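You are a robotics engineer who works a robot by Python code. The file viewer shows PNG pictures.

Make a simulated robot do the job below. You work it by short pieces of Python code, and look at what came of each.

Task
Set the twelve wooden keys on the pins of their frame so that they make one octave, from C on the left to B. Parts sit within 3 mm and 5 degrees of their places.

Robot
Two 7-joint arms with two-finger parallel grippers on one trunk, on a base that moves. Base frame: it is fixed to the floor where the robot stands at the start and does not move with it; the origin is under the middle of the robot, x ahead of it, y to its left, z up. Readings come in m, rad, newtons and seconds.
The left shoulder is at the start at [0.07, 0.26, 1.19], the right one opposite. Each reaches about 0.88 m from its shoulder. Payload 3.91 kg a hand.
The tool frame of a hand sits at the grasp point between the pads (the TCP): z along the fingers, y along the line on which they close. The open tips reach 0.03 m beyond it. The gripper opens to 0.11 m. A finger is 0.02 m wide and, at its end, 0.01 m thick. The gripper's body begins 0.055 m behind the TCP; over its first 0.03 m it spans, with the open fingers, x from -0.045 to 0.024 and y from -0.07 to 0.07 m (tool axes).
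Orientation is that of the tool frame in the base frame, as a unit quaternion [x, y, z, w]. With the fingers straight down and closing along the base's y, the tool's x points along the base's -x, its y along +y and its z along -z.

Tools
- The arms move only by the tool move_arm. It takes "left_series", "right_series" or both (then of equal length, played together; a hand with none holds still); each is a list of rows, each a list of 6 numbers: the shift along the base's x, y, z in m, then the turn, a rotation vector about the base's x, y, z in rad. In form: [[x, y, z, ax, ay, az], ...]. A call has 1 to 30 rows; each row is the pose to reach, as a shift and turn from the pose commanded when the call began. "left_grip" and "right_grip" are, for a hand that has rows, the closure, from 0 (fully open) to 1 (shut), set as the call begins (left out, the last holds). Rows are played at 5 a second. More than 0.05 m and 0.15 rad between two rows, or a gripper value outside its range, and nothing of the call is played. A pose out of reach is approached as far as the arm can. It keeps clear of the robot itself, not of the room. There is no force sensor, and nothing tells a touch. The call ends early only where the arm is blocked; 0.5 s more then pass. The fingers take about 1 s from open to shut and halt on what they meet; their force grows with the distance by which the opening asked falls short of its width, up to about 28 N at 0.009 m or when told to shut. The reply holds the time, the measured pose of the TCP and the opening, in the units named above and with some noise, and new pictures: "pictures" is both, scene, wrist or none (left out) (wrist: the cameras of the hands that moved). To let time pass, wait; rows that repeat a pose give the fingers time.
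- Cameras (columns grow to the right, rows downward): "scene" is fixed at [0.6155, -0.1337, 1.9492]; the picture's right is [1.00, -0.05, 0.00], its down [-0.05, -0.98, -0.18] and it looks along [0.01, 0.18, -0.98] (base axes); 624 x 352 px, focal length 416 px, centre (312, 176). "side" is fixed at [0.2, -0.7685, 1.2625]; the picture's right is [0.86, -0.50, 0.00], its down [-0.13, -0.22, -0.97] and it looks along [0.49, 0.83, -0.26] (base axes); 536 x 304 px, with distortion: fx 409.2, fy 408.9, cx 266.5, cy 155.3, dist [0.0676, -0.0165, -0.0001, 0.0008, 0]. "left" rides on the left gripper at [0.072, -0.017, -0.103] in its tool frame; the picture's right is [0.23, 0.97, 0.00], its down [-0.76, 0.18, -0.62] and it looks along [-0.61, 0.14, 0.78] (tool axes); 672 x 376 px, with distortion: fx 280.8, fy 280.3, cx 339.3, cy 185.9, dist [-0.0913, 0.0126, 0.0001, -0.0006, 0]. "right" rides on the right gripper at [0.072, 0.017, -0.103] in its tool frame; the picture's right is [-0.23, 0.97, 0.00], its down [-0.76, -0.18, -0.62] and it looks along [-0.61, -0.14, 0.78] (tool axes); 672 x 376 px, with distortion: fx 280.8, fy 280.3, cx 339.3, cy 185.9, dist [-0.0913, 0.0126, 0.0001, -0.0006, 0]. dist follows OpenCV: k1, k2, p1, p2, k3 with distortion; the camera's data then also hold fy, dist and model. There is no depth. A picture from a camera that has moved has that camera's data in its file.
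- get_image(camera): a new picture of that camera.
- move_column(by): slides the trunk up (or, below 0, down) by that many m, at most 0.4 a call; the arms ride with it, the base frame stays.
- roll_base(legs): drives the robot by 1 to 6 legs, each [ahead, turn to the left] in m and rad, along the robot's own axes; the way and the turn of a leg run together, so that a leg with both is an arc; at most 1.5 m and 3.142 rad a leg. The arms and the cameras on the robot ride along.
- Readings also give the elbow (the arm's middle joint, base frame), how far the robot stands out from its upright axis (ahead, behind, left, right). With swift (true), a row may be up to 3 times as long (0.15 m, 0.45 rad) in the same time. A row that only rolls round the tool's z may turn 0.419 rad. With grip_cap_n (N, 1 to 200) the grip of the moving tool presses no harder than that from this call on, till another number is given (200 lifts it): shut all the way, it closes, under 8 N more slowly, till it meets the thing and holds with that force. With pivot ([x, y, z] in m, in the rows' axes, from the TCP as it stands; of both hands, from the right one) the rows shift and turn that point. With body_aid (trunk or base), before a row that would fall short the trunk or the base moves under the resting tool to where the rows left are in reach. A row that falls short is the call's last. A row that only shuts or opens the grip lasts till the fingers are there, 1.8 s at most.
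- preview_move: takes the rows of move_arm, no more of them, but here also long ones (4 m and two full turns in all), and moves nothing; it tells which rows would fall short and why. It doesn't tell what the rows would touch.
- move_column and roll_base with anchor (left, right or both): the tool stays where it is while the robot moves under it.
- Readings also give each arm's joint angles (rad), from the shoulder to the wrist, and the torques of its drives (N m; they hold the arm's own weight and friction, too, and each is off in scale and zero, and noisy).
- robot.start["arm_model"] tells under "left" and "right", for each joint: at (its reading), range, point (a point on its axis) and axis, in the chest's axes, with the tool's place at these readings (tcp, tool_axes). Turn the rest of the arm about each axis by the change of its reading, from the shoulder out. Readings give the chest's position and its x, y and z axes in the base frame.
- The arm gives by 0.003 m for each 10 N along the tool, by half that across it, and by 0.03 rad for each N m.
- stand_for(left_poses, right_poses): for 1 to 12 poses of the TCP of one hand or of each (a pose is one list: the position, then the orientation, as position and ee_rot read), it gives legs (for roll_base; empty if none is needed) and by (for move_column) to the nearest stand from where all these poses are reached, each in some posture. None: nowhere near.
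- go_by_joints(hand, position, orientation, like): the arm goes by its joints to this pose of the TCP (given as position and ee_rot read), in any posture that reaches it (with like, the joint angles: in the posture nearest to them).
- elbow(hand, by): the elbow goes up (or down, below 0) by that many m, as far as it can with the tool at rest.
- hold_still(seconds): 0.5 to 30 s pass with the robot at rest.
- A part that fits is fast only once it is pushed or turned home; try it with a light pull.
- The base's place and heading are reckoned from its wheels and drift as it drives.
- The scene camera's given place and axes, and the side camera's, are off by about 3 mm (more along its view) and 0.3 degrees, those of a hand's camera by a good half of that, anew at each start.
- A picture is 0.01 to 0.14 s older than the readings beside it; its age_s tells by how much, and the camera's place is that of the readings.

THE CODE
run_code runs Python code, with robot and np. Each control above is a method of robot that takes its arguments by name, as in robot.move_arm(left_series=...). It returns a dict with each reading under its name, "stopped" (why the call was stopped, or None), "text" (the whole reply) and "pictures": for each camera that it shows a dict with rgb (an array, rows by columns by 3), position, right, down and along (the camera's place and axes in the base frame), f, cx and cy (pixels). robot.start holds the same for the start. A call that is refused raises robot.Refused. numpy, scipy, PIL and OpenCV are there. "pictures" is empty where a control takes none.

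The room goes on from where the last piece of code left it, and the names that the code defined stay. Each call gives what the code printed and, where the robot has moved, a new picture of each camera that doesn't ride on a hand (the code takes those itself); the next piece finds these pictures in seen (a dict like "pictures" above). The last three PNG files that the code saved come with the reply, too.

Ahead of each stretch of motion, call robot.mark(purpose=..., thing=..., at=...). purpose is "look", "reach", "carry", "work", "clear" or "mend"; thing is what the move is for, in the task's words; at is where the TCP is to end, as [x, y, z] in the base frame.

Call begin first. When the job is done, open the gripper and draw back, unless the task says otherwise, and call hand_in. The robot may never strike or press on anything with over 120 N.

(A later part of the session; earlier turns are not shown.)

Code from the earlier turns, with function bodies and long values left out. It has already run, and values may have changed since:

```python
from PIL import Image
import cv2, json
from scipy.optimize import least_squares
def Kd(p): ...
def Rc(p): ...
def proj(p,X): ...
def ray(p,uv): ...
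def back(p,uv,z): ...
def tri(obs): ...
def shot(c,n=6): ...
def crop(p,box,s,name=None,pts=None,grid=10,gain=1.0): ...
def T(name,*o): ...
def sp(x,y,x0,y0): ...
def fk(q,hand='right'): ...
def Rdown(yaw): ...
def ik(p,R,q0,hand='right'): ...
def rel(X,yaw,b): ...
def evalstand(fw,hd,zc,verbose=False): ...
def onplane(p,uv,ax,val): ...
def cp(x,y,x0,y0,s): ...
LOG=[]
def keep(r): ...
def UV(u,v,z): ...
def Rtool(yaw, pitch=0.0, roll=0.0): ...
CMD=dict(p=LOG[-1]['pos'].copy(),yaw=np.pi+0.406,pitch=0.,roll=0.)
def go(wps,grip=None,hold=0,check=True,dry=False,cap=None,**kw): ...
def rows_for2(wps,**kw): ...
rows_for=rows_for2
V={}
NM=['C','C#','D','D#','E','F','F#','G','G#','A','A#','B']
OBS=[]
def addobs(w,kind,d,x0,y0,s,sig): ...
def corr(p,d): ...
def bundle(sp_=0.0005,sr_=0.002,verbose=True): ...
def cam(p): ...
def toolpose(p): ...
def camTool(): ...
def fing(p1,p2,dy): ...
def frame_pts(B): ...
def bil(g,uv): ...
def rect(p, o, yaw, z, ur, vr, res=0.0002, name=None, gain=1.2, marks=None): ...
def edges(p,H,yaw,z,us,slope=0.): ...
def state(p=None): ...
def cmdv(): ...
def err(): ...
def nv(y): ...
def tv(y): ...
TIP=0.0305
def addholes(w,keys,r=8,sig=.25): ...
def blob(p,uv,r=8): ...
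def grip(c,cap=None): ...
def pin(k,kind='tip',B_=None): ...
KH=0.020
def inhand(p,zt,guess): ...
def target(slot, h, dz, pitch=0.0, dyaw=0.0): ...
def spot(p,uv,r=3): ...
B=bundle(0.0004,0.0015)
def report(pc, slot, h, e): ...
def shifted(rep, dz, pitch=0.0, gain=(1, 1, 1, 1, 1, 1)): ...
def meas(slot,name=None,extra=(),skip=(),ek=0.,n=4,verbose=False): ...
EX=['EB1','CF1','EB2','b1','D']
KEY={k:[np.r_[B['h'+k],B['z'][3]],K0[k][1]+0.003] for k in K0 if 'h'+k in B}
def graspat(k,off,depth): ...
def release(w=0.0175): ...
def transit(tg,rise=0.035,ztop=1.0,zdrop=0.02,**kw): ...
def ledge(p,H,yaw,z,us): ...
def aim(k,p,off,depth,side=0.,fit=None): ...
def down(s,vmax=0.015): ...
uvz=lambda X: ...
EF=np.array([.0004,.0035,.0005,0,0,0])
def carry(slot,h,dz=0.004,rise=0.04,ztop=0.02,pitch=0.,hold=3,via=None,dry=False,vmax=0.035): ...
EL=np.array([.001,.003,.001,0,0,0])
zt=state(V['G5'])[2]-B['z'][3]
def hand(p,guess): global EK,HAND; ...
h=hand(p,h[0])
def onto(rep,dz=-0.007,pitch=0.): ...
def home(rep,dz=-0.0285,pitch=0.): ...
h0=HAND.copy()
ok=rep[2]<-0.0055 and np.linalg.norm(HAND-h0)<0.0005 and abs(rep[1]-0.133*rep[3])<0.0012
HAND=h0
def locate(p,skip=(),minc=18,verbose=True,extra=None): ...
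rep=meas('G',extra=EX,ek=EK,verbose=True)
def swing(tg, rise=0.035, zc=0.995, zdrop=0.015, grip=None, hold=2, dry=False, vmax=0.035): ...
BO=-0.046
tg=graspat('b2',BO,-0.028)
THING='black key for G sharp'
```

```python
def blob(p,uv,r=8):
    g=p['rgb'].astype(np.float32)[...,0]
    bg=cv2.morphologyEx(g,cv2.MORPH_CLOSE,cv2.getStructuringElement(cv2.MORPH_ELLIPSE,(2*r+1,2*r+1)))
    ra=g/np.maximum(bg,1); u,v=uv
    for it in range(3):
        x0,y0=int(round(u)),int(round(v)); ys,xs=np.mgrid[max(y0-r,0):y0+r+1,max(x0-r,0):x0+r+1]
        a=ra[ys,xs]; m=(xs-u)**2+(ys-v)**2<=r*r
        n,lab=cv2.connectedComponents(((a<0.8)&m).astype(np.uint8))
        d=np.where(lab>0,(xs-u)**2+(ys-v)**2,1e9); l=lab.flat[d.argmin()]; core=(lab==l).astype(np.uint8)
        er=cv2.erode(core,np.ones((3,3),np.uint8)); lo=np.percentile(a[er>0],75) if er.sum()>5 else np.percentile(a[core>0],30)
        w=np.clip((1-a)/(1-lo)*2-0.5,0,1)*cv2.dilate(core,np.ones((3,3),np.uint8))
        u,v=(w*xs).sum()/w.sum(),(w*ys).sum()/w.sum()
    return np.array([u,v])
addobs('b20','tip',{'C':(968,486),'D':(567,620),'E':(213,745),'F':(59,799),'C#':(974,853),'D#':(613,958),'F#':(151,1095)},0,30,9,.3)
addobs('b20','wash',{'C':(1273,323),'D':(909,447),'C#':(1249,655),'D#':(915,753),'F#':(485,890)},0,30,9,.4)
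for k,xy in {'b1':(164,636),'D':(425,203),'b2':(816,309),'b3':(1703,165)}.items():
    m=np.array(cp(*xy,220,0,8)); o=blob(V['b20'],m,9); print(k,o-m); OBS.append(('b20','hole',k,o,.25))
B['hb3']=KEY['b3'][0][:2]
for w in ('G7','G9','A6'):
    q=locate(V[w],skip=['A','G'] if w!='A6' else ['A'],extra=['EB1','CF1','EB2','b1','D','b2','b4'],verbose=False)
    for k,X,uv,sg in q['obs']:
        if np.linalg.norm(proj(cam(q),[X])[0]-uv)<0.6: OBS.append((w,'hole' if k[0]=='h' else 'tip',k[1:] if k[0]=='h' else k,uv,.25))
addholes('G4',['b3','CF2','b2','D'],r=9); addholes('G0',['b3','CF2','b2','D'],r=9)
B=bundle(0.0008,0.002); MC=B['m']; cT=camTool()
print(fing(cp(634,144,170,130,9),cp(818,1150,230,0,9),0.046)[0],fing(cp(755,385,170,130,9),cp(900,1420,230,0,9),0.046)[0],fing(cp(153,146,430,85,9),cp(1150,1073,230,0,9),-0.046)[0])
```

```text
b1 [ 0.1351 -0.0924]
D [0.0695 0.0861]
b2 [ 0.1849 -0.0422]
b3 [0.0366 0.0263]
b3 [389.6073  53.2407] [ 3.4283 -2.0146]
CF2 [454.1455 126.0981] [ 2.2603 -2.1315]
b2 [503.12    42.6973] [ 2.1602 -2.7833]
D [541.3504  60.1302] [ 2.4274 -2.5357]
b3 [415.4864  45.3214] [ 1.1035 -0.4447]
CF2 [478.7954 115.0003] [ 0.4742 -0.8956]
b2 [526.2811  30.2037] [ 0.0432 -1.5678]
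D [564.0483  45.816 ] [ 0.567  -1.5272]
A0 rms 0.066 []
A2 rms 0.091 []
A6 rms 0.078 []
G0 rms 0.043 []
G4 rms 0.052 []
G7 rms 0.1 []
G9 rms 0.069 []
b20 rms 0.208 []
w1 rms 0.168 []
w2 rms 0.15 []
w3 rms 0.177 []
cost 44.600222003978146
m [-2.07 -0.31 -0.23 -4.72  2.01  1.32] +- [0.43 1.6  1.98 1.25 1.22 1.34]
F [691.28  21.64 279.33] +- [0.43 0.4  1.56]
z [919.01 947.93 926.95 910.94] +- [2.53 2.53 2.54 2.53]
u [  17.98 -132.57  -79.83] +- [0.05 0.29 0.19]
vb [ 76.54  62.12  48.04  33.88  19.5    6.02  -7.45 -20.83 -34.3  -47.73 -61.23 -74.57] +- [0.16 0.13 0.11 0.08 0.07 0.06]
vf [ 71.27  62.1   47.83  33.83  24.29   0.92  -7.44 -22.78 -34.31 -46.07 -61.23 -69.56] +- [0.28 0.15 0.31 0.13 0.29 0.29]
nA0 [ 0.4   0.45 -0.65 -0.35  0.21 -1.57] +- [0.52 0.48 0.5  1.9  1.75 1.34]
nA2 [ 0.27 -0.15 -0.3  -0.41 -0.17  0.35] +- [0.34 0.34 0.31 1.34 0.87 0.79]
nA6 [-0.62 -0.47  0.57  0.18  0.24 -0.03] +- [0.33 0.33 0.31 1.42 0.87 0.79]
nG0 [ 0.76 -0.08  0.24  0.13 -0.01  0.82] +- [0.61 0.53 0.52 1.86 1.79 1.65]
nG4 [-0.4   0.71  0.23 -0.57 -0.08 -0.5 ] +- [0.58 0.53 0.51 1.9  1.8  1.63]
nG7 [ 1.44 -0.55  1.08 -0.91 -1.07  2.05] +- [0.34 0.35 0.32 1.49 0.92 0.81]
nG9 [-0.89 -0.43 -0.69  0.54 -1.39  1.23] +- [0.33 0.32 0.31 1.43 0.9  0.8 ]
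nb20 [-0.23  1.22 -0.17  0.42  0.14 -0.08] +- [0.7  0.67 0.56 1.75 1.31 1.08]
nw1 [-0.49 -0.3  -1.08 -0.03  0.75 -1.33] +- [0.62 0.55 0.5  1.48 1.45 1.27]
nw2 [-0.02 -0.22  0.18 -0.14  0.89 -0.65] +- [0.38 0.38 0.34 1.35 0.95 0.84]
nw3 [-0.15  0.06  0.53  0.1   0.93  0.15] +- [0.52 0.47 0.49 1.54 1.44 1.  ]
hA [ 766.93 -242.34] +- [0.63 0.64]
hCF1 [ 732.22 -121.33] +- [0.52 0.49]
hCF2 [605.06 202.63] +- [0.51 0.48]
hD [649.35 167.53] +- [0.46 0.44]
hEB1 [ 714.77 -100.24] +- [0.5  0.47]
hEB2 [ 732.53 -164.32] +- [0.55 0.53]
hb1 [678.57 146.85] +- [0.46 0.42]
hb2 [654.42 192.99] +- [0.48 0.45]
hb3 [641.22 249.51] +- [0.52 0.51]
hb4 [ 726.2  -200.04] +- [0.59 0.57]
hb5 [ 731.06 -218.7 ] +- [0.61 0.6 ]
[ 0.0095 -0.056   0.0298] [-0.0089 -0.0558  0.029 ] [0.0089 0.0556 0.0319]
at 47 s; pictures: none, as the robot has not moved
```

```python
for k in KEY:
    if 'h'+k in B: KEY[k][0]=np.r_[B['h'+k],B['z'][3]]
def usfor(black): return np.r_[np.arange(-0.027,-0.005,0.002),np.arange(0.006,0.03,0.002)] if black else np.r_[-0.008,-0.006,np.arange(0.006,0.05,0.002)]
def lefty(c,H,y,z,us,side):
    e=edges(c,H,y,z,us); o=e['raw']; k=np.polyfit(o[:,0],o[:,side],1)
    return k,np.std(o[:,side]-np.polyval(k,o[:,0])),len(o)
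def aim(k,p,off,depth,side=0.,fit=None):
    c=cam(fit or p); H,y=KEY[k]
    uv=blob(p,proj(c,[H])[0],9); H2=back(c,[uv],B['z'][3])[0]
    kk,rms,n=lefty(c,H2,y,H2[2],usfor(k[0]=='b'),2)
    print(k,'hole moved',np.round((H2-H)*1000,2),'dyaw',round(kk[0],4),'edge',round(kk[1]*1000,2),'rms',round(rms*1000,3),n)
    if rms<0.0001 and n>=6: y=y+kk[0]
    KEY[k]=[H2,y]; tg=graspat(k,off,depth); tg[3]+=2*np.pi*np.round((CMD['yaw']-tg[3])/2/np.pi); tg[:3]+=side*tv(y)
    st_=state(fit or p); cv=cmdv(); tipv=np.array([0,0,TIP])
    E=(st_[:3]+Rtool(*st_[3:])@tipv)-(cv[:3]+Rtool(*cv[3:])@tipv); print('E',np.round(E*1000,2),np.round((st_-cv)[3:]*1000,1))
    s=tg.copy(); s[:3]-=E
    return s,tg
def hand(p,guess,black=False):
    global HAND,EK
    c=dict(cT); c['rgb']=p['rgb']
    uv=blob(p,proj(c,[np.r_[guess,0,zt]])[0],10); h=onplane(c,[uv],2,zt)[0]
    k,rms,n=lefty(c,h,0,zt,usfor(black)[0 if black else 2:],1); HAND=h; EK=k[0]
    print('in hand',np.round(h*1000,2),'uv',uv,'yaw',round(k[0],4),'edge',round(k[1]*1000,2),'rms',round(rms*1000,3),n); return h
def keyfit(p,keys,r=9):
    # camera pose from the holes of keys that lie on the mat
    prior=np.r_[[.0008]*3,[.002]*3]; c=cam(p); X=[];U=[]
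    for k in keys:
        P_=np.r_[B['h'+k],B['z'][3]]; uv=proj(c,[P_])[0]
        if 12<uv[0]<660 and 10<uv[1]<200: X.append(P_);U.append(blob(p,uv,r))
    X=np.array(X);U=np.array(U)
    f=lambda d: np.r_[((proj(cam(corr(p,d)),X)-U)/.25).ravel(),d/prior]
    r_=least_squares(f,np.zeros(6),x_scale=1e-3,loss='soft_l1',f_scale=2); q=corr(p,r_.x)
    print('keyfit',np.round(r_.x*1000,2),np.round(np.linalg.norm(proj(cam(q),X)-U,axis=1),2)); return q
s,tg=aim('b2',V['b20'],BO,-0.0035,fit=corr(V['b20'],B['nb20']))
r=down(s,vmax=0.009)
grip(1.0)
V['b21']=shot('right',4); q=keyfit(V['b21'],['b1','D','b3']); print((state(q)-tg)*1000)
zt=state(q)[2]-B['z'][3]; h=hand(V['b21'],-BO,True)
crop(V['b21'],(220,0,450,230),6,'a.png',gain=1.6)
```

```text
b2 hole moved [-0.    0.04  0.  ] dyaw -0.01 edge 5.96 rms 0.038 16
E [0.57 3.97 0.82] [5.3 4.6 0.2]
rows 4 t 48.4 stopped None pos [0.6982 0.2027 0.9433] cmd [ 0.698   0.2018  0.9441 -2.8603  0.      0.    ] w 0.0165 q [ 1.759 -0.08  -2.068  0.857 -1.297  0.476  2.646] chest 1.191
grip 0.0097 t 49.2 None
keyfit [ 0.04  0.38 -0.91 -0.08 -0.38  0.43] [0.08 0.07 0.06]
[-0.4052  0.0527  1.2056 -1.6415  4.5238  1.1039]
in hand [45.51 -0.5  35.21] uv [320.0717  49.8844] yaw -0.0003 edge -5.95 rms 0.028 17
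at 49 s; pictures: scene, side, a.png
```

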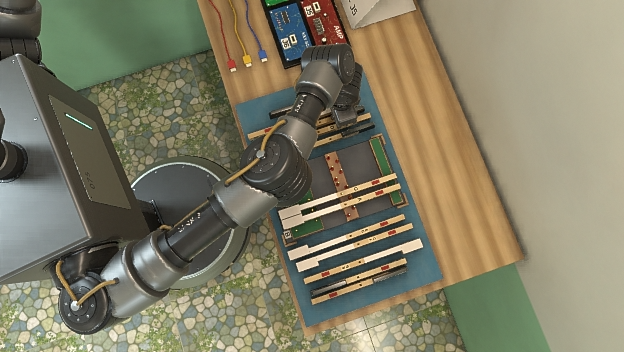

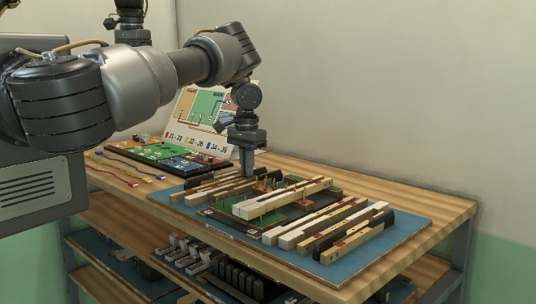

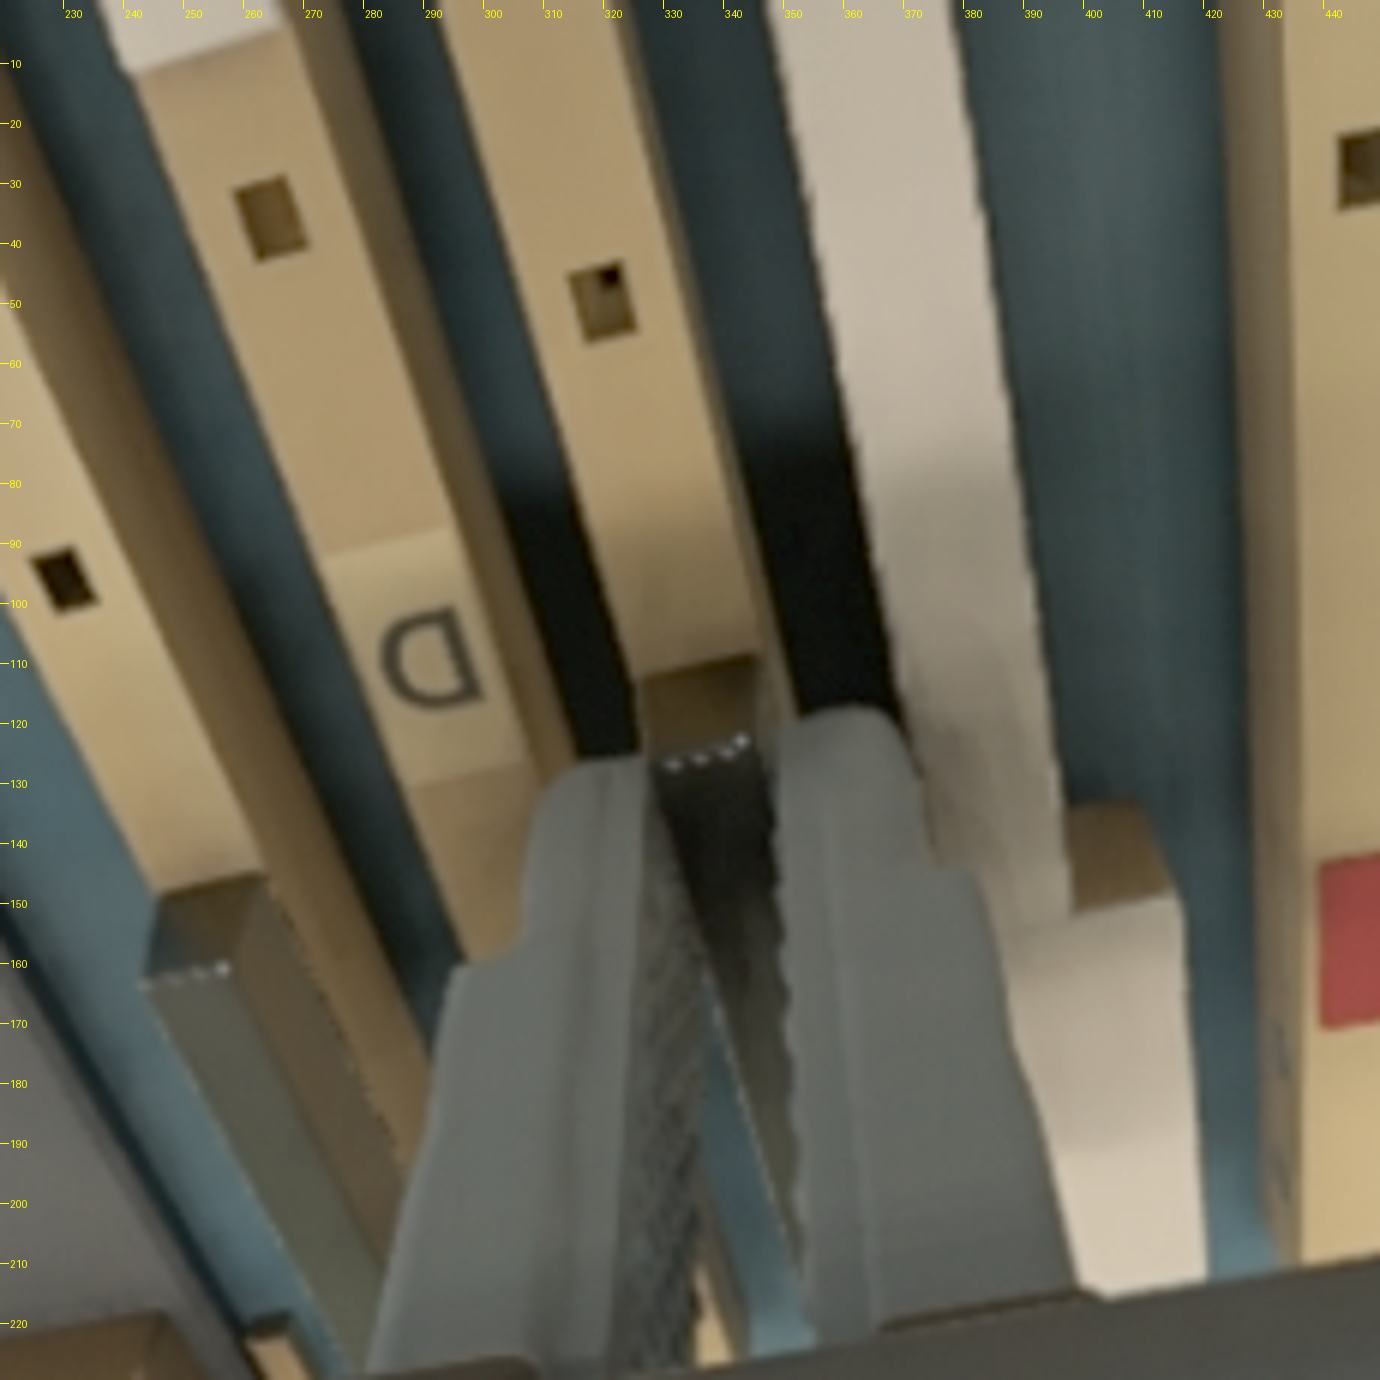

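```python
def lift(slot,dz=0.022,black=False):
    h0=HAND.copy()
    robot.mark(purpose='carry',thing=THING,at=target(slot,HAND,-0.029)[:3].tolist())
    s=cmdv(); s[2]+=dz; r=go([s],vmax=0.011)
    p=shot('right',4); hand(p,h0[0],black); V['lift']=p
    return r['right_grip_width']>0.007 and np.linalg.norm(HAND-h0)<0.0006
ok=lift('G#',black=True); print(ok)
a=crop(V['b21'],(260,0,420,230),5,gain=1.6); b=crop(V['lift'],(260,0,420,230),5,gain=1.6)
Image.fromarray(np.hstack([np.array(a),np.array(b)])).save('b.png')
def carry_turn(slot,dz=0.004,clear=0.966,dry=False,hold=2):
    tg=target(slot,HAND,dz)-EF; zc=clear+zt+KH
    s=cmdv(); up=s.copy(); up[2]=max(s[2]+0.01,0.935+zt+KH)
    top=tg.copy(); top[2]=zc
    a=s+(top-s)*0.12; a[2]=zc
    return go([up,a,top,tg],hold=hold,dry=dry,vmax=0.025)
carry_turn('G#',dry=True)
```

```text
rows 4 t 50.4 stopped None pos [0.6985 0.2033 0.9673] cmd [ 0.698   0.2018  0.9661 -2.8603  0.      0.    ] w 0.0097 q [ 1.794 -0.08  -2.054  0.857 -1.332  0.496  2.641] chest 1.191
in hand [45.51 -0.47 35.21] uv [320.1395  49.874 ] yaw -0.0004 edge -5.98 rms 0.016 17
True
27 rows; every row is in reach
at 50 s; pictures: scene, side, b.png
```

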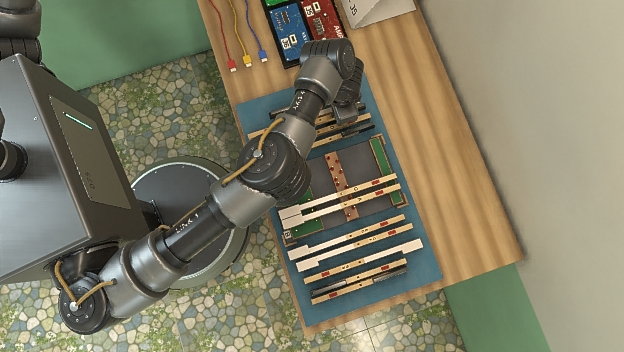

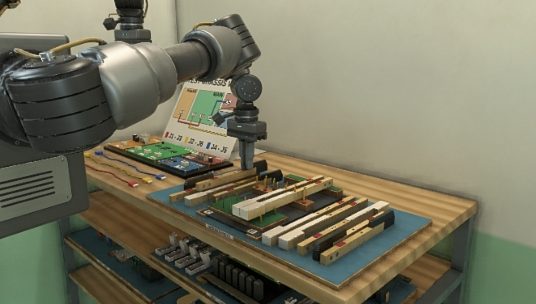

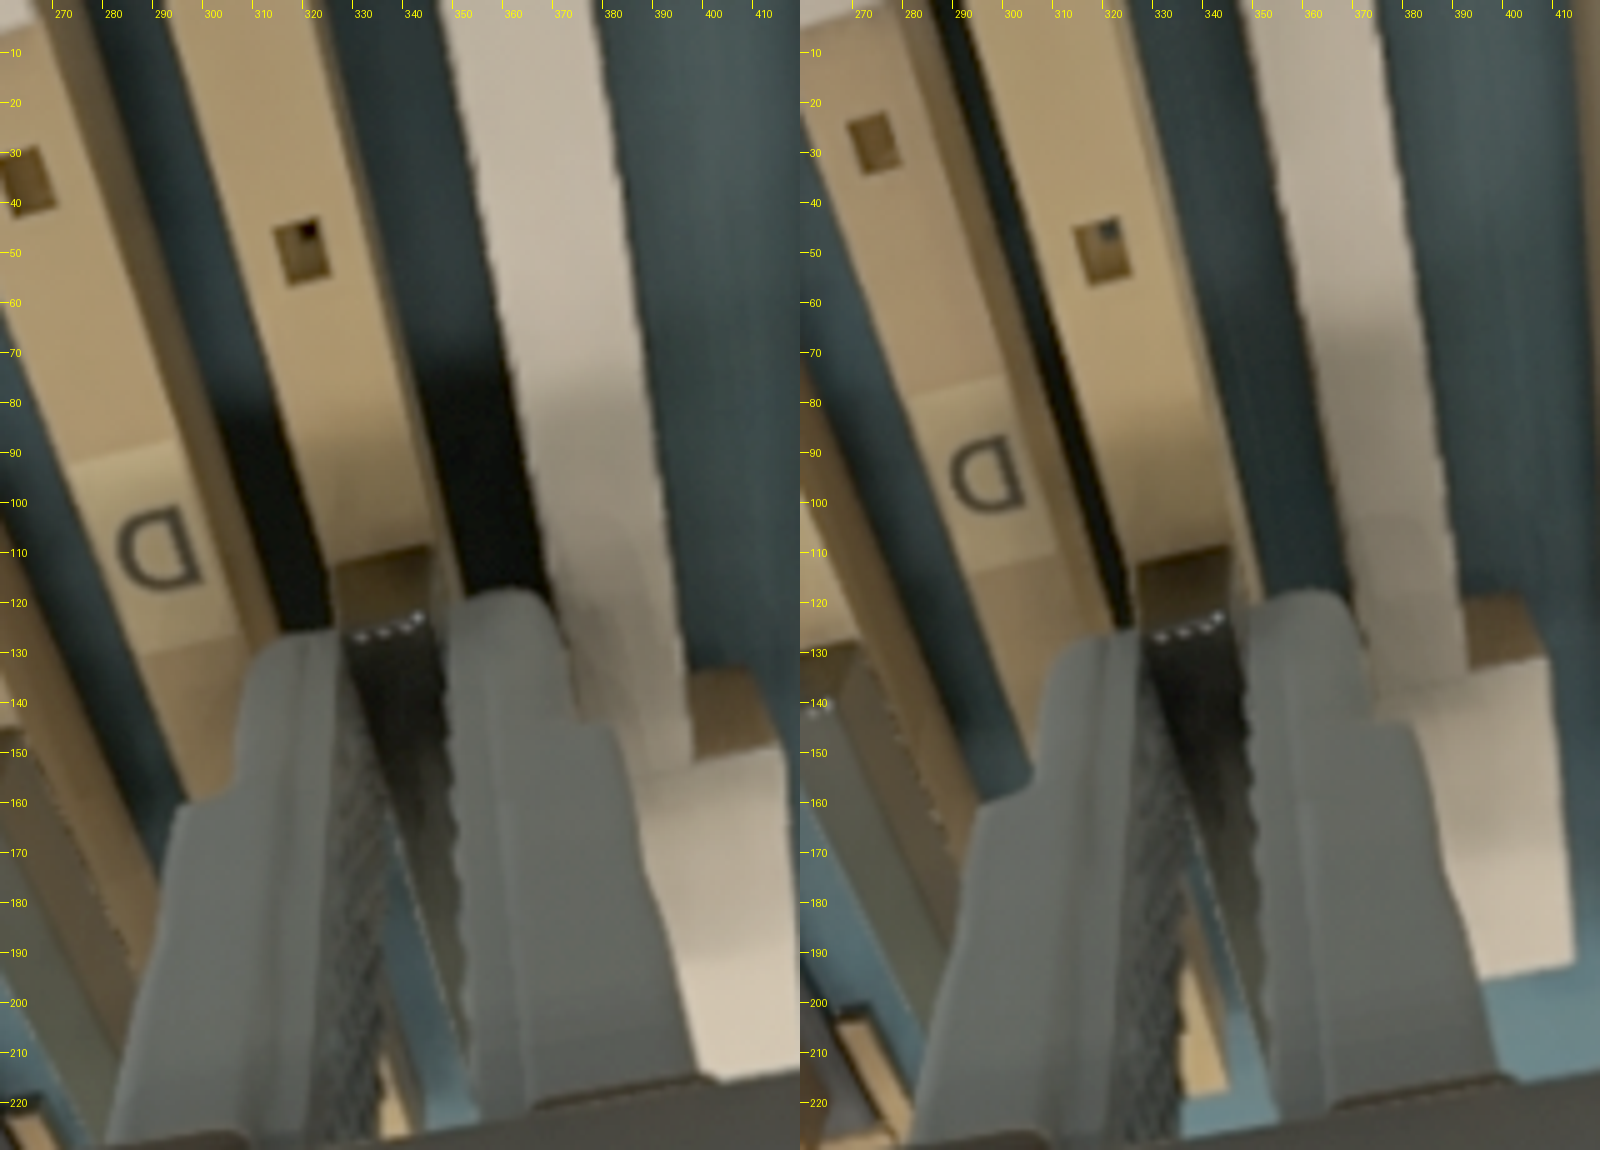

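```python
r=carry_turn('G#')
V['b22']=shot('right',4); hand(V['b22'],-BO,True)
rep=meas('G#',extra=EX,ek=EK,verbose=True,skip=['A','G'])
crop(V['b22'],(0,0,672,376),2,'a.png',grid=50)
```

```text
rows 27 t 56.0 stopped None pos [ 0.6738 -0.0212  1.0071] cmd [ 0.674  -0.0229  1.0066  0.2793  0.      0.    ] w 0.0097 q [ 2.114  0.532 -2.21   1.799 -1.138  0.372 -0.244] chest 1.1898
in hand [45.47 -0.37 35.21] uv [320.3725  49.9065] yaw 0.0023 edge -5.86 rms 0.093 17
fit [-0.35 -0.22  0.9   0.3  -0.1  -0.84] {'C': 0.11, 'C#': 0.12, 'D': 0.15, 'D#': 0.12, 'E': 0.17, 'F': 0.04, 'F#': 0.07, 'A#': 0.03, 'B': 0.1, 'hEB1': 0.16, 'hCF1': 0.02, 'hEB2': 0.05, 'hb1': 0.1, 'hD': 0.09}
rep [-0.23 -0.58  4.78 -2.97  3.63 -2.36] raw [ 0.01 -1.08  5.63 -3.57  3.2  -2.87] n 14 err [ 0.12  3.08  1.12 -0.64  3.62 -2.36]
at 56 s; pictures: scene, side, a.png
```

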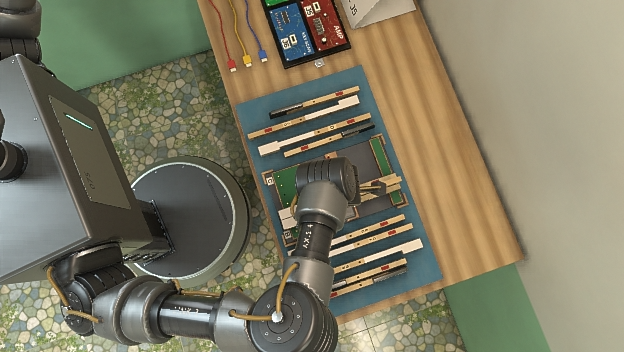

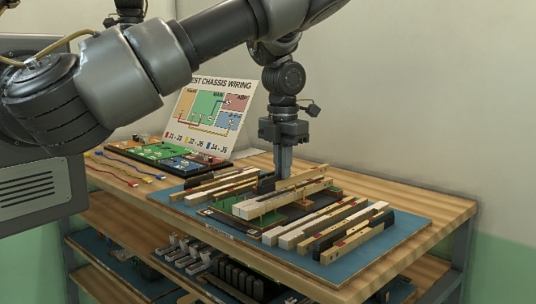

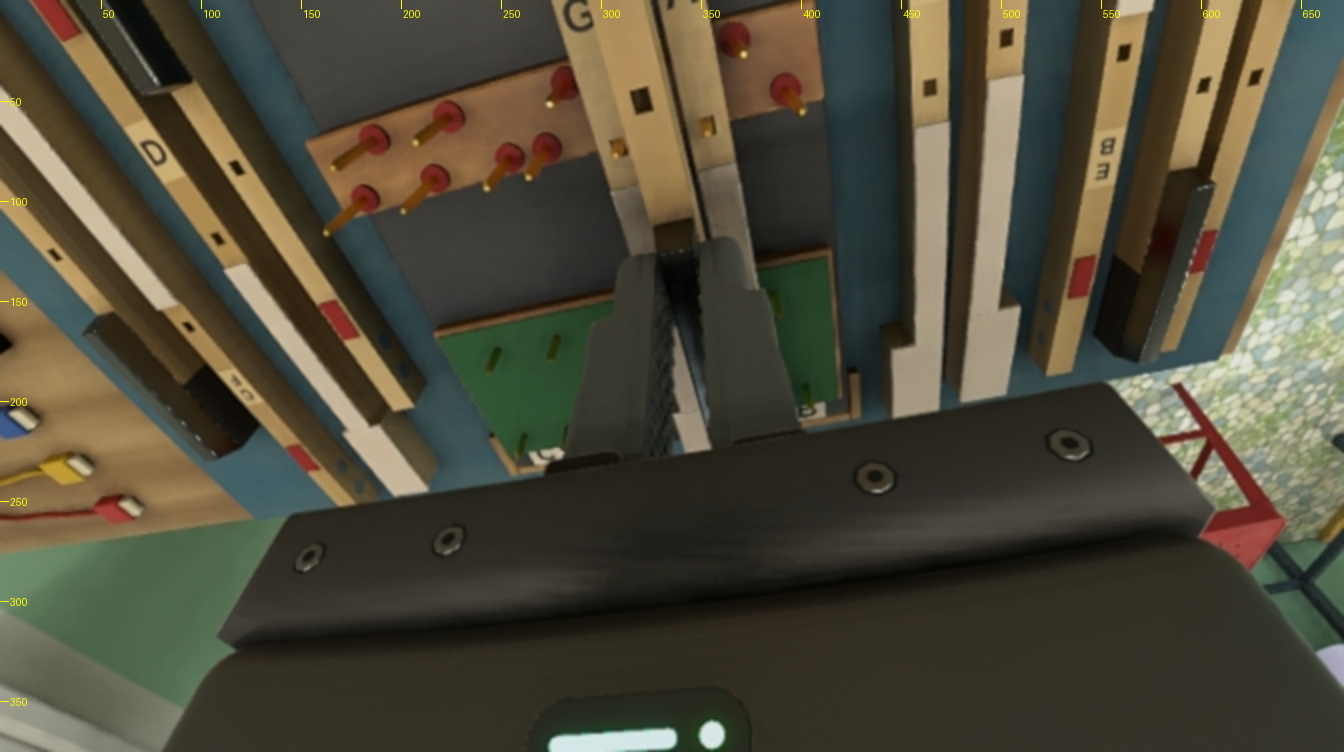

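```python
EK=-0.0004; h0=HAND.copy()
def holepx(p,h):
    return blob(p,proj(cT,[h])[0],10)-proj(cT,[h])[0]
rep=meas('G#',extra=EX,ek=EK,skip=['A','G'])
r=onto(rep,dz=-0.0055)
rep=meas('G#','b23',extra=EX,ek=EK,skip=['A','G']); print(holepx(V['b23'],h0),LOG[-1]['tq'])
q=locate(V['b23'],skip=['A','G','G#'],extra=EX,verbose=False)
rect(cam(q),pin('G#'),B['F'][2],0.939,(-0.14,0.03),(-0.04,0.04),res=0.00012,name='a.png',marks=[(u,v) for u in(0.015,-0.01,-0.04,-0.1) for v in(0.0135+.00625,-0.0135-.00625)])
```

```text
rep [-0.23 -0.59  4.79 -0.24  3.61 -2.33] raw [ 0.01 -1.08  5.63 -0.84  3.19 -2.87] n 14 err [ 0.12  3.08  1.13 -0.64  3.61 -2.33]
rows 5 t 57.1 stopped None pos [ 0.674  -0.0214  0.9963] cmd [ 0.6741 -0.0223  0.9963  0.2794  0.      0.    ] w 0.0097 q [ 2.091  0.534 -2.213  1.798 -1.126  0.351 -0.244] chest 1.1898
rep [ 0.72 -0.32 -6.35 -0.32  1.98 -2.13] raw [-0.32 -1.2  -6.59 -0.43  0.91 -2.2 ] n 14 err [ 0.99  3.06  0.35 -0.82  1.98 -2.13]
[-0.0259  0.1169] [19.35 -2.33  5.48 -2.48 -0.24 -0.11  0.02]
at 57 s; pictures: scene, side, a.png
```

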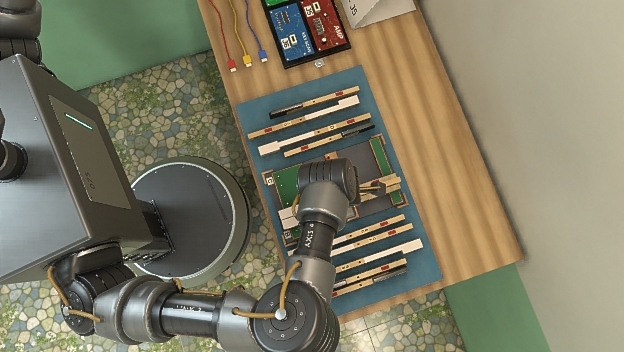

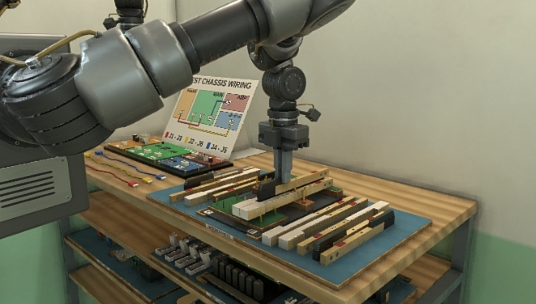

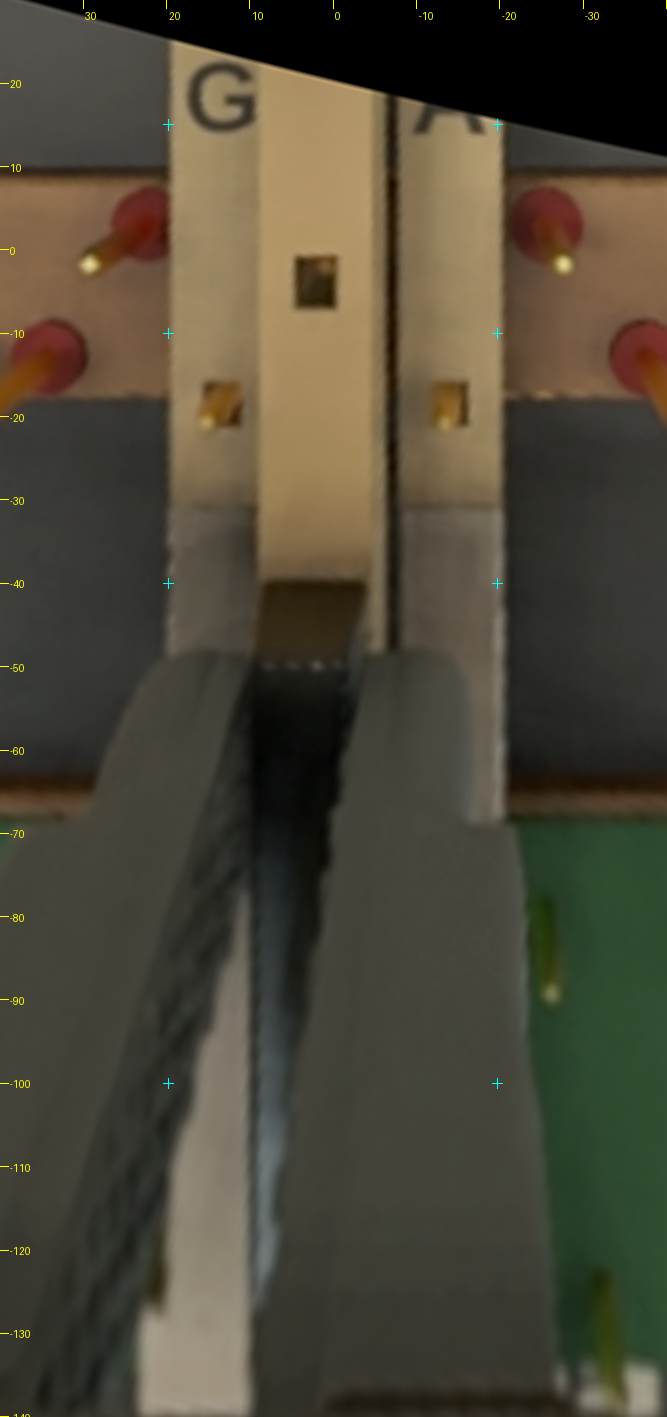

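```python
s=shifted(rep,-0.014,gain=(.5,.6,1,.5,0,0)); r=go([s],vmax=0.004)
rep=meas('G#','b24',extra=EX,ek=EK,skip=['A','G']); dp=holepx(V['b24'],h0); print(dp,LOG[-1]['tq'])
if rep[2]<-0.0125 and np.linalg.norm(dp)<0.8:
    r=home(rep); rep=meas('G#','b25',extra=EX,ek=EK,skip=['A','G']); print(LOG[-1]['tq'])
    crop(V['b25'],(220,0,450,230),6,'a.png',gain=1.5,grid=20)
sd_=shot('side',6); crop(sd_,(200,140,360,250),9,'b.png',gain=1.2)
```

```text
rows 3 t 58.1 stopped None pos [ 0.6753 -0.0206  0.9894] cmd [ 0.6737 -0.0222  0.9887  0.2796  0.      0.    ] w 0.0097 q [ 2.077  0.532 -2.215  1.796 -1.121  0.339 -0.243] chest 1.1898
rep [  1.14  -0.33 -13.39  -0.68   2.32  -2.58] raw [  1.29   0.57 -13.66  -2.59   2.89  -2.88] n 14 err [ 1.76  3.12  0.95 -1.34  2.33 -2.58]
[-0.1607  0.1097] [19.37 -3.16  5.36 -2.86 -0.11 -0.14 -0.03]
rows 6 t 59.6 stopped None pos [ 0.6744 -0.02    0.9745] cmd [ 0.6731 -0.0222  0.9736  0.2799 -0.0007  0.    ] w 0.0097 q [ 2.016  0.552 -2.157  1.792 -1.159  0.29  -0.251] chest 1.1901
rep [  0.15  -0.03 -27.83  -0.63   3.06  -2.53] raw [  1.11   0.1  -27.05   0.74   3.02  -2.28] n 14 err [ 1.26  3.08  1.55 -1.63  3.76 -2.53]
[18.94 -2.53  5.65 -2.51 -0.08 -0.1  -0.12]
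at 60 s; pictures: scene, side, a.png, b.png
```

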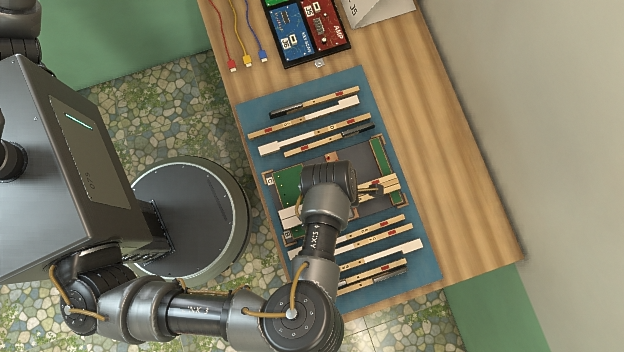

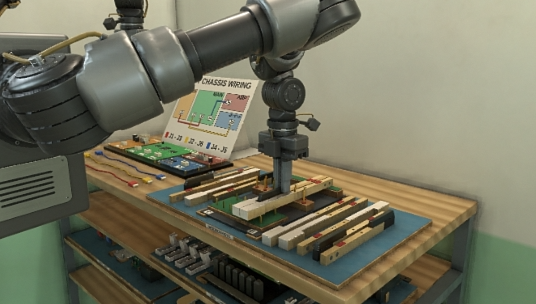

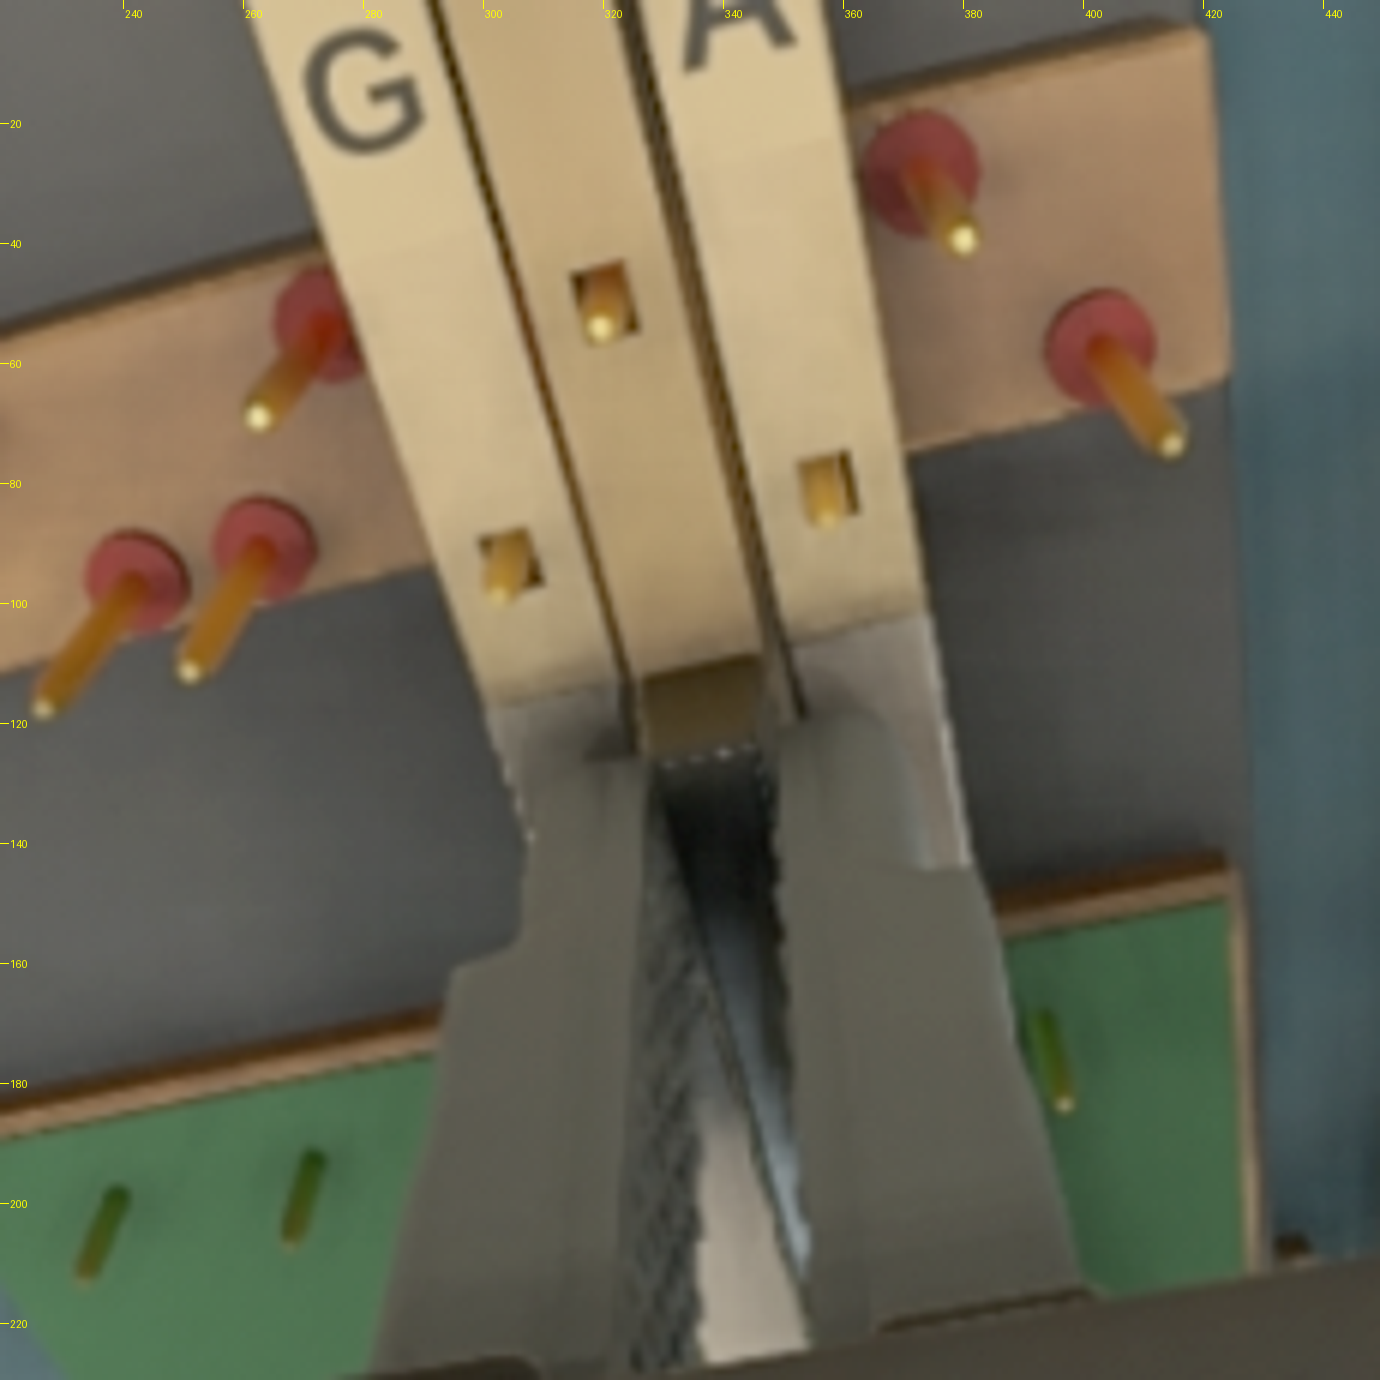

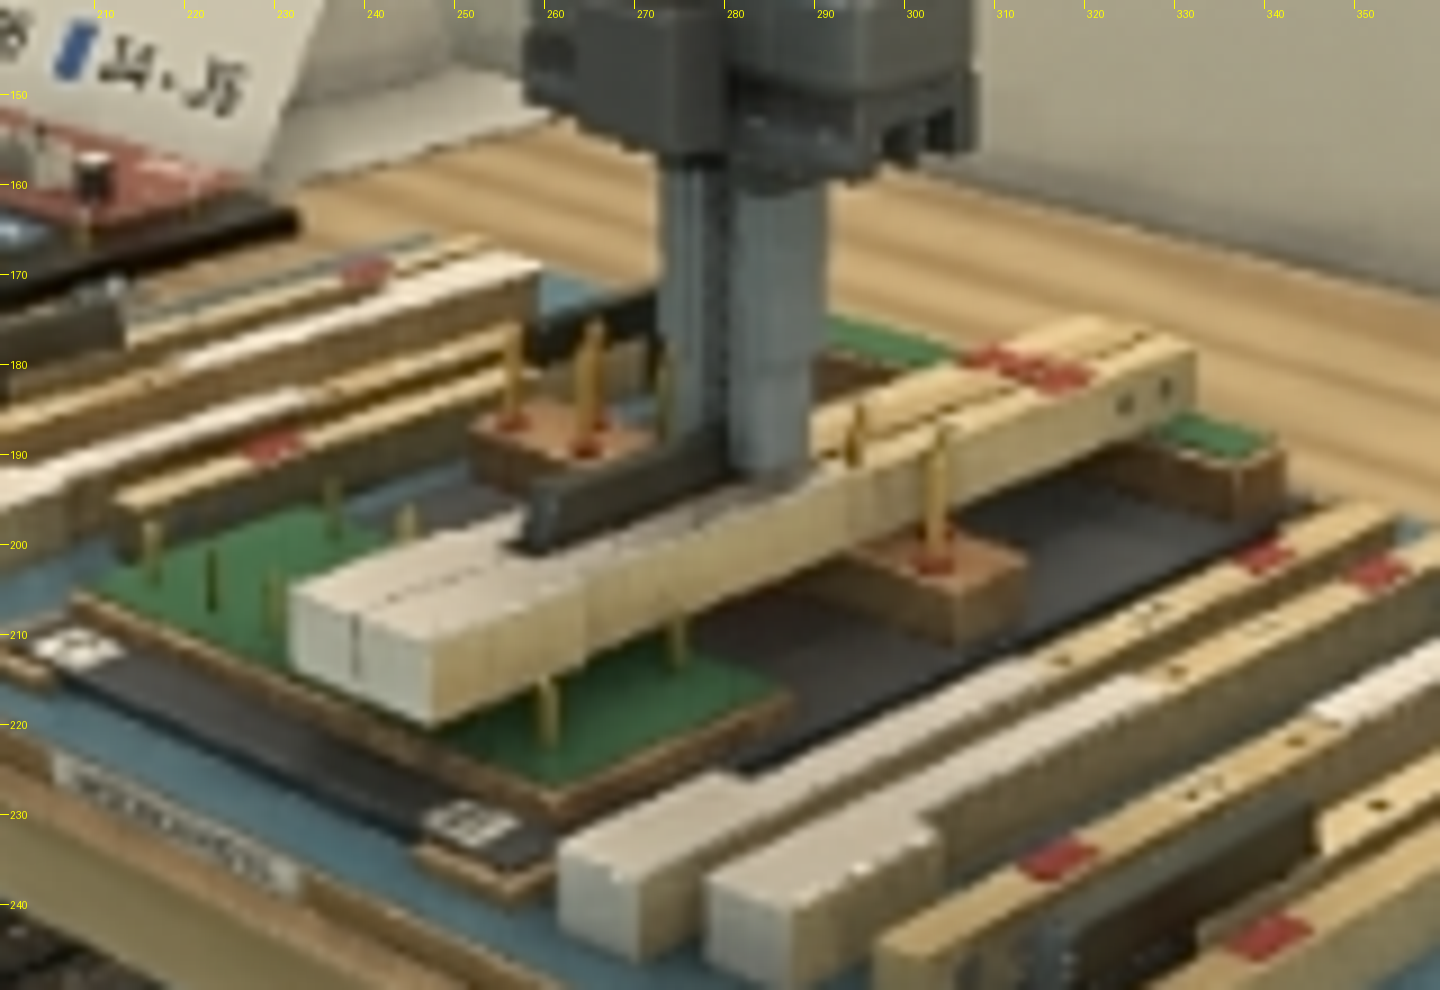

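```python
WO=-0.017
release()
THING='key D'
robot.mark(purpose='reach',thing=THING,at=graspat('D',WO,0.016)[:3].tolist())
r=swing(graspat('D',WO,-0.018)-EL,rise=0.022,zc=0.995)
V['D0']=shot('right',4); q=keyfit(V['D0'],['b1','D','b3','CF2'])
s,tg=aim('D',V['D0'],WO,0.016,fit=q)
crop(V['D0'],(0,0,672,376),2,'a.png',grid=50)
```

```text
grip 0.0176 t 60.4 None
rows 10 t 62.9 stopped None pos [0.6335 0.1619 0.959 ] cmd [0.632  0.1598 0.9584 0.2816 0.     0.    ] w 0.0176 q [ 1.892  0.106 -2.053  1.468 -1.161  0.361 -0.084] chest 1.1913
keyfit [-0.96  0.87  0.69 -0.86 -0.42 -0.79] [0.01 0.11 0.07 0.04]
D hole moved [ 0.   -0.06  0.  ] dyaw -0.0066 edge 6.34 rms 0.032 21
E [0.38 3.23 0.27] [-3.6  2.1 -2.4]
at 63 s; pictures: scene, side, a.png
```

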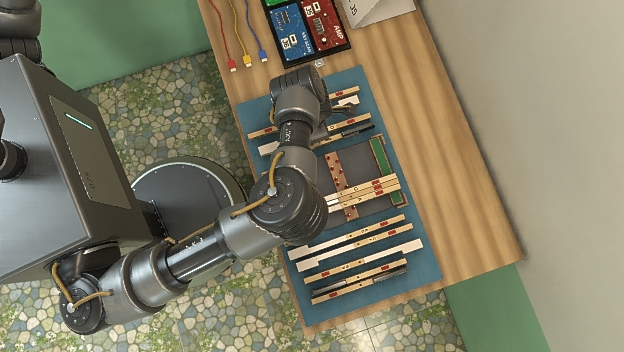

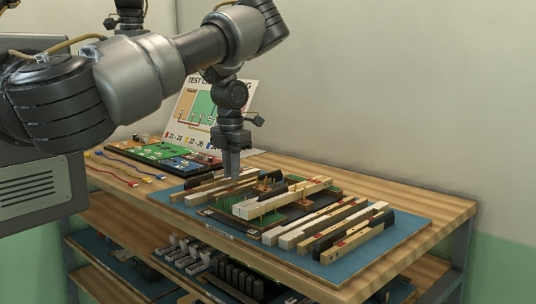

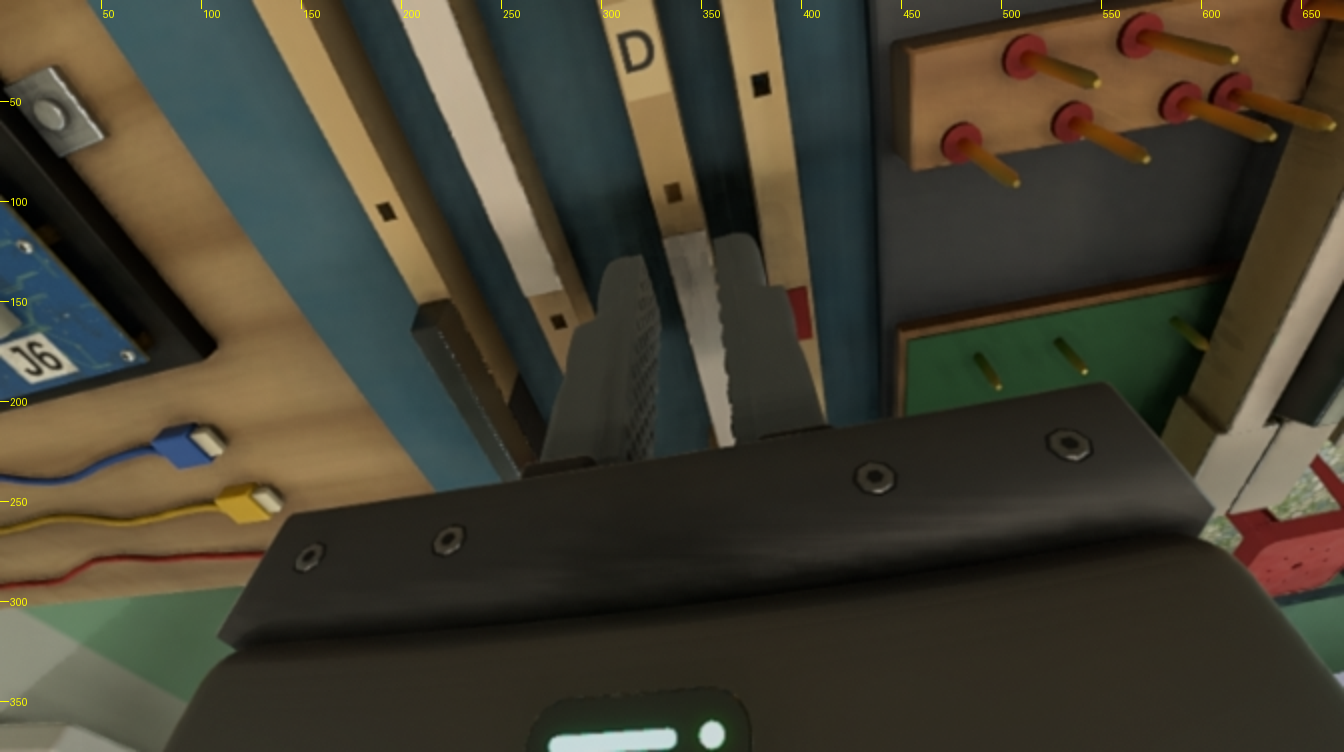

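```python
def take(k,s,tg,refs,off,black=False,vmax=0.012):
    global zt
    r=down(s,vmax=vmax); g=grip(1.0)
    p=shot('right',4); V[k+'_g']=p; q=keyfit(p,refs); d=state(q)-tg; print('grasp off',np.round(d*1000,2))
    st_=state(q); zt=st_[2]-B['z'][3]-off*st_[4]; hand(p,-off,black)
    return g['right_grip_width']
def carry2(slot,dz=0.004,clear=0.966,hold=2,pitch=0.,dry=False):
    tg=target(slot,HAND,dz,pitch)-EF; zc=clear+zt+KH
    s=cmdv(); up=s.copy(); up[2]=0.935+zt+KH
    top=tg.copy(); top[2]=zc
    L=np.linalg.norm((top-s)[:2]); turn=abs(top[3]-s[3])>1
    a=s+(top-s)*(0.12 if turn else min(0.4,0.025/L)); a[2]=zc
    # gentle start: two short rows straight up
    p0=CMD['p'].copy(); CMD['p']=p0+[0,0,0.014]
    rows,Q=rows_for([up,a,top,tg],vmax=0.025 if turn else 0.03); CMD['p']=p0
    rows=[[0,0,0.005,0,0,0],[0,0,0.014,0,0,0]]+[[r_[0],r_[1],r_[2]+0.014]+r_[3:] for r_ in rows]
    rows+= [rows[-1]]*min(hold,30-len(rows))
    pv=robot.preview_move(right_series=rows)
    if dry or 'short' in pv['text']: print(len(rows),pv['text']); return None
    robot.mark(purpose='carry',thing=THING,at=target(slot,HAND,-0.029)[:3].tolist())
    r=robot.move_arm(right_series=rows); q=Q[-1]; CMD.update(p=q[:3].copy(),yaw=q[3],pitch=q[4],roll=q[5]); keep(r); LOG[-1]['cmd']=q.copy()
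    print('rows',len(rows),'t',r['clock'],'stopped',r['stopped'],'w',r['right_grip_width'],'q',LOG[-1]['q'])
    return r
PL=['A','G','G#']; EX=['EB1','CF1','EB2','b1','CF2','b4']
def hover(slot):
    global HAND
    p=shot('right',4); V[slot+'_h']=p; dp=holepx(p,HAND); print('hole px',dp)
    if np.linalg.norm(dp)<2: HAND=onplane(cT,[proj(cT,[HAND])[0]+dp],2,zt)[0]
    rep=meas(slot,extra=EX,ek=EK,verbose=True,skip=PL)
    crop(p,(0,0,672,376),2,'a.png',grid=50); return rep,dp
w=take('D',s,tg,['b1','b3'],WO)
if 0.010<w<0.0128:
    r=carry2('D'); rep,dp=hover('D')
```

```text
rows 4 t 64.2 stopped None pos [0.6337 0.1625 0.9259] cmd [0.6326 0.1596 0.9252 0.2749 0.     0.    ] w 0.0176 q [ 1.847  0.098 -2.091  1.461 -1.112  0.325 -0.077] chest 1.188
grip 0.0116 t 65.0 None
keyfit [-1.16 -0.02  0.47 -0.06 -0.71  0.09] [0.05 0.03]
grasp off [-0.4  -0.27  0.73  3.66  1.61 -2.17]
in hand [17.29 -0.43 15.26] uv [334.2839 122.8948] yaw 0.0044 edge -6.31 rms 0.028 21
rows 11 t 67.7 stopped None w 0.0116 q [ 1.993  0.361 -2.094  1.676 -1.169  0.353 -0.161]
hole px [ 0.0696 -0.0396]
fit [-0.31  0.56  1.5  -0.43  0.17 -1.83] {'C': 0.08, 'C#': 0.21, 'D#': 0.16, 'E': 0.04, 'F': 0.08, 'F#': 0.03, 'A#': 0.3, 'B': 0.3, 'hEB1': 0.11, 'hCF1': 0.04, 'hb1': 0.13, 'hCF2': 0.11}
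rep [-0.54 -1.46  3.71 -5.45  0.54 -2.67] raw [ 0.77 -2.14  4.51 -6.98  0.74 -3.76] n 12 err [ 0.21  2.08  0.2  -1.02  0.52 -2.67]
at 68 s; pictures: scene, side, a.png
```

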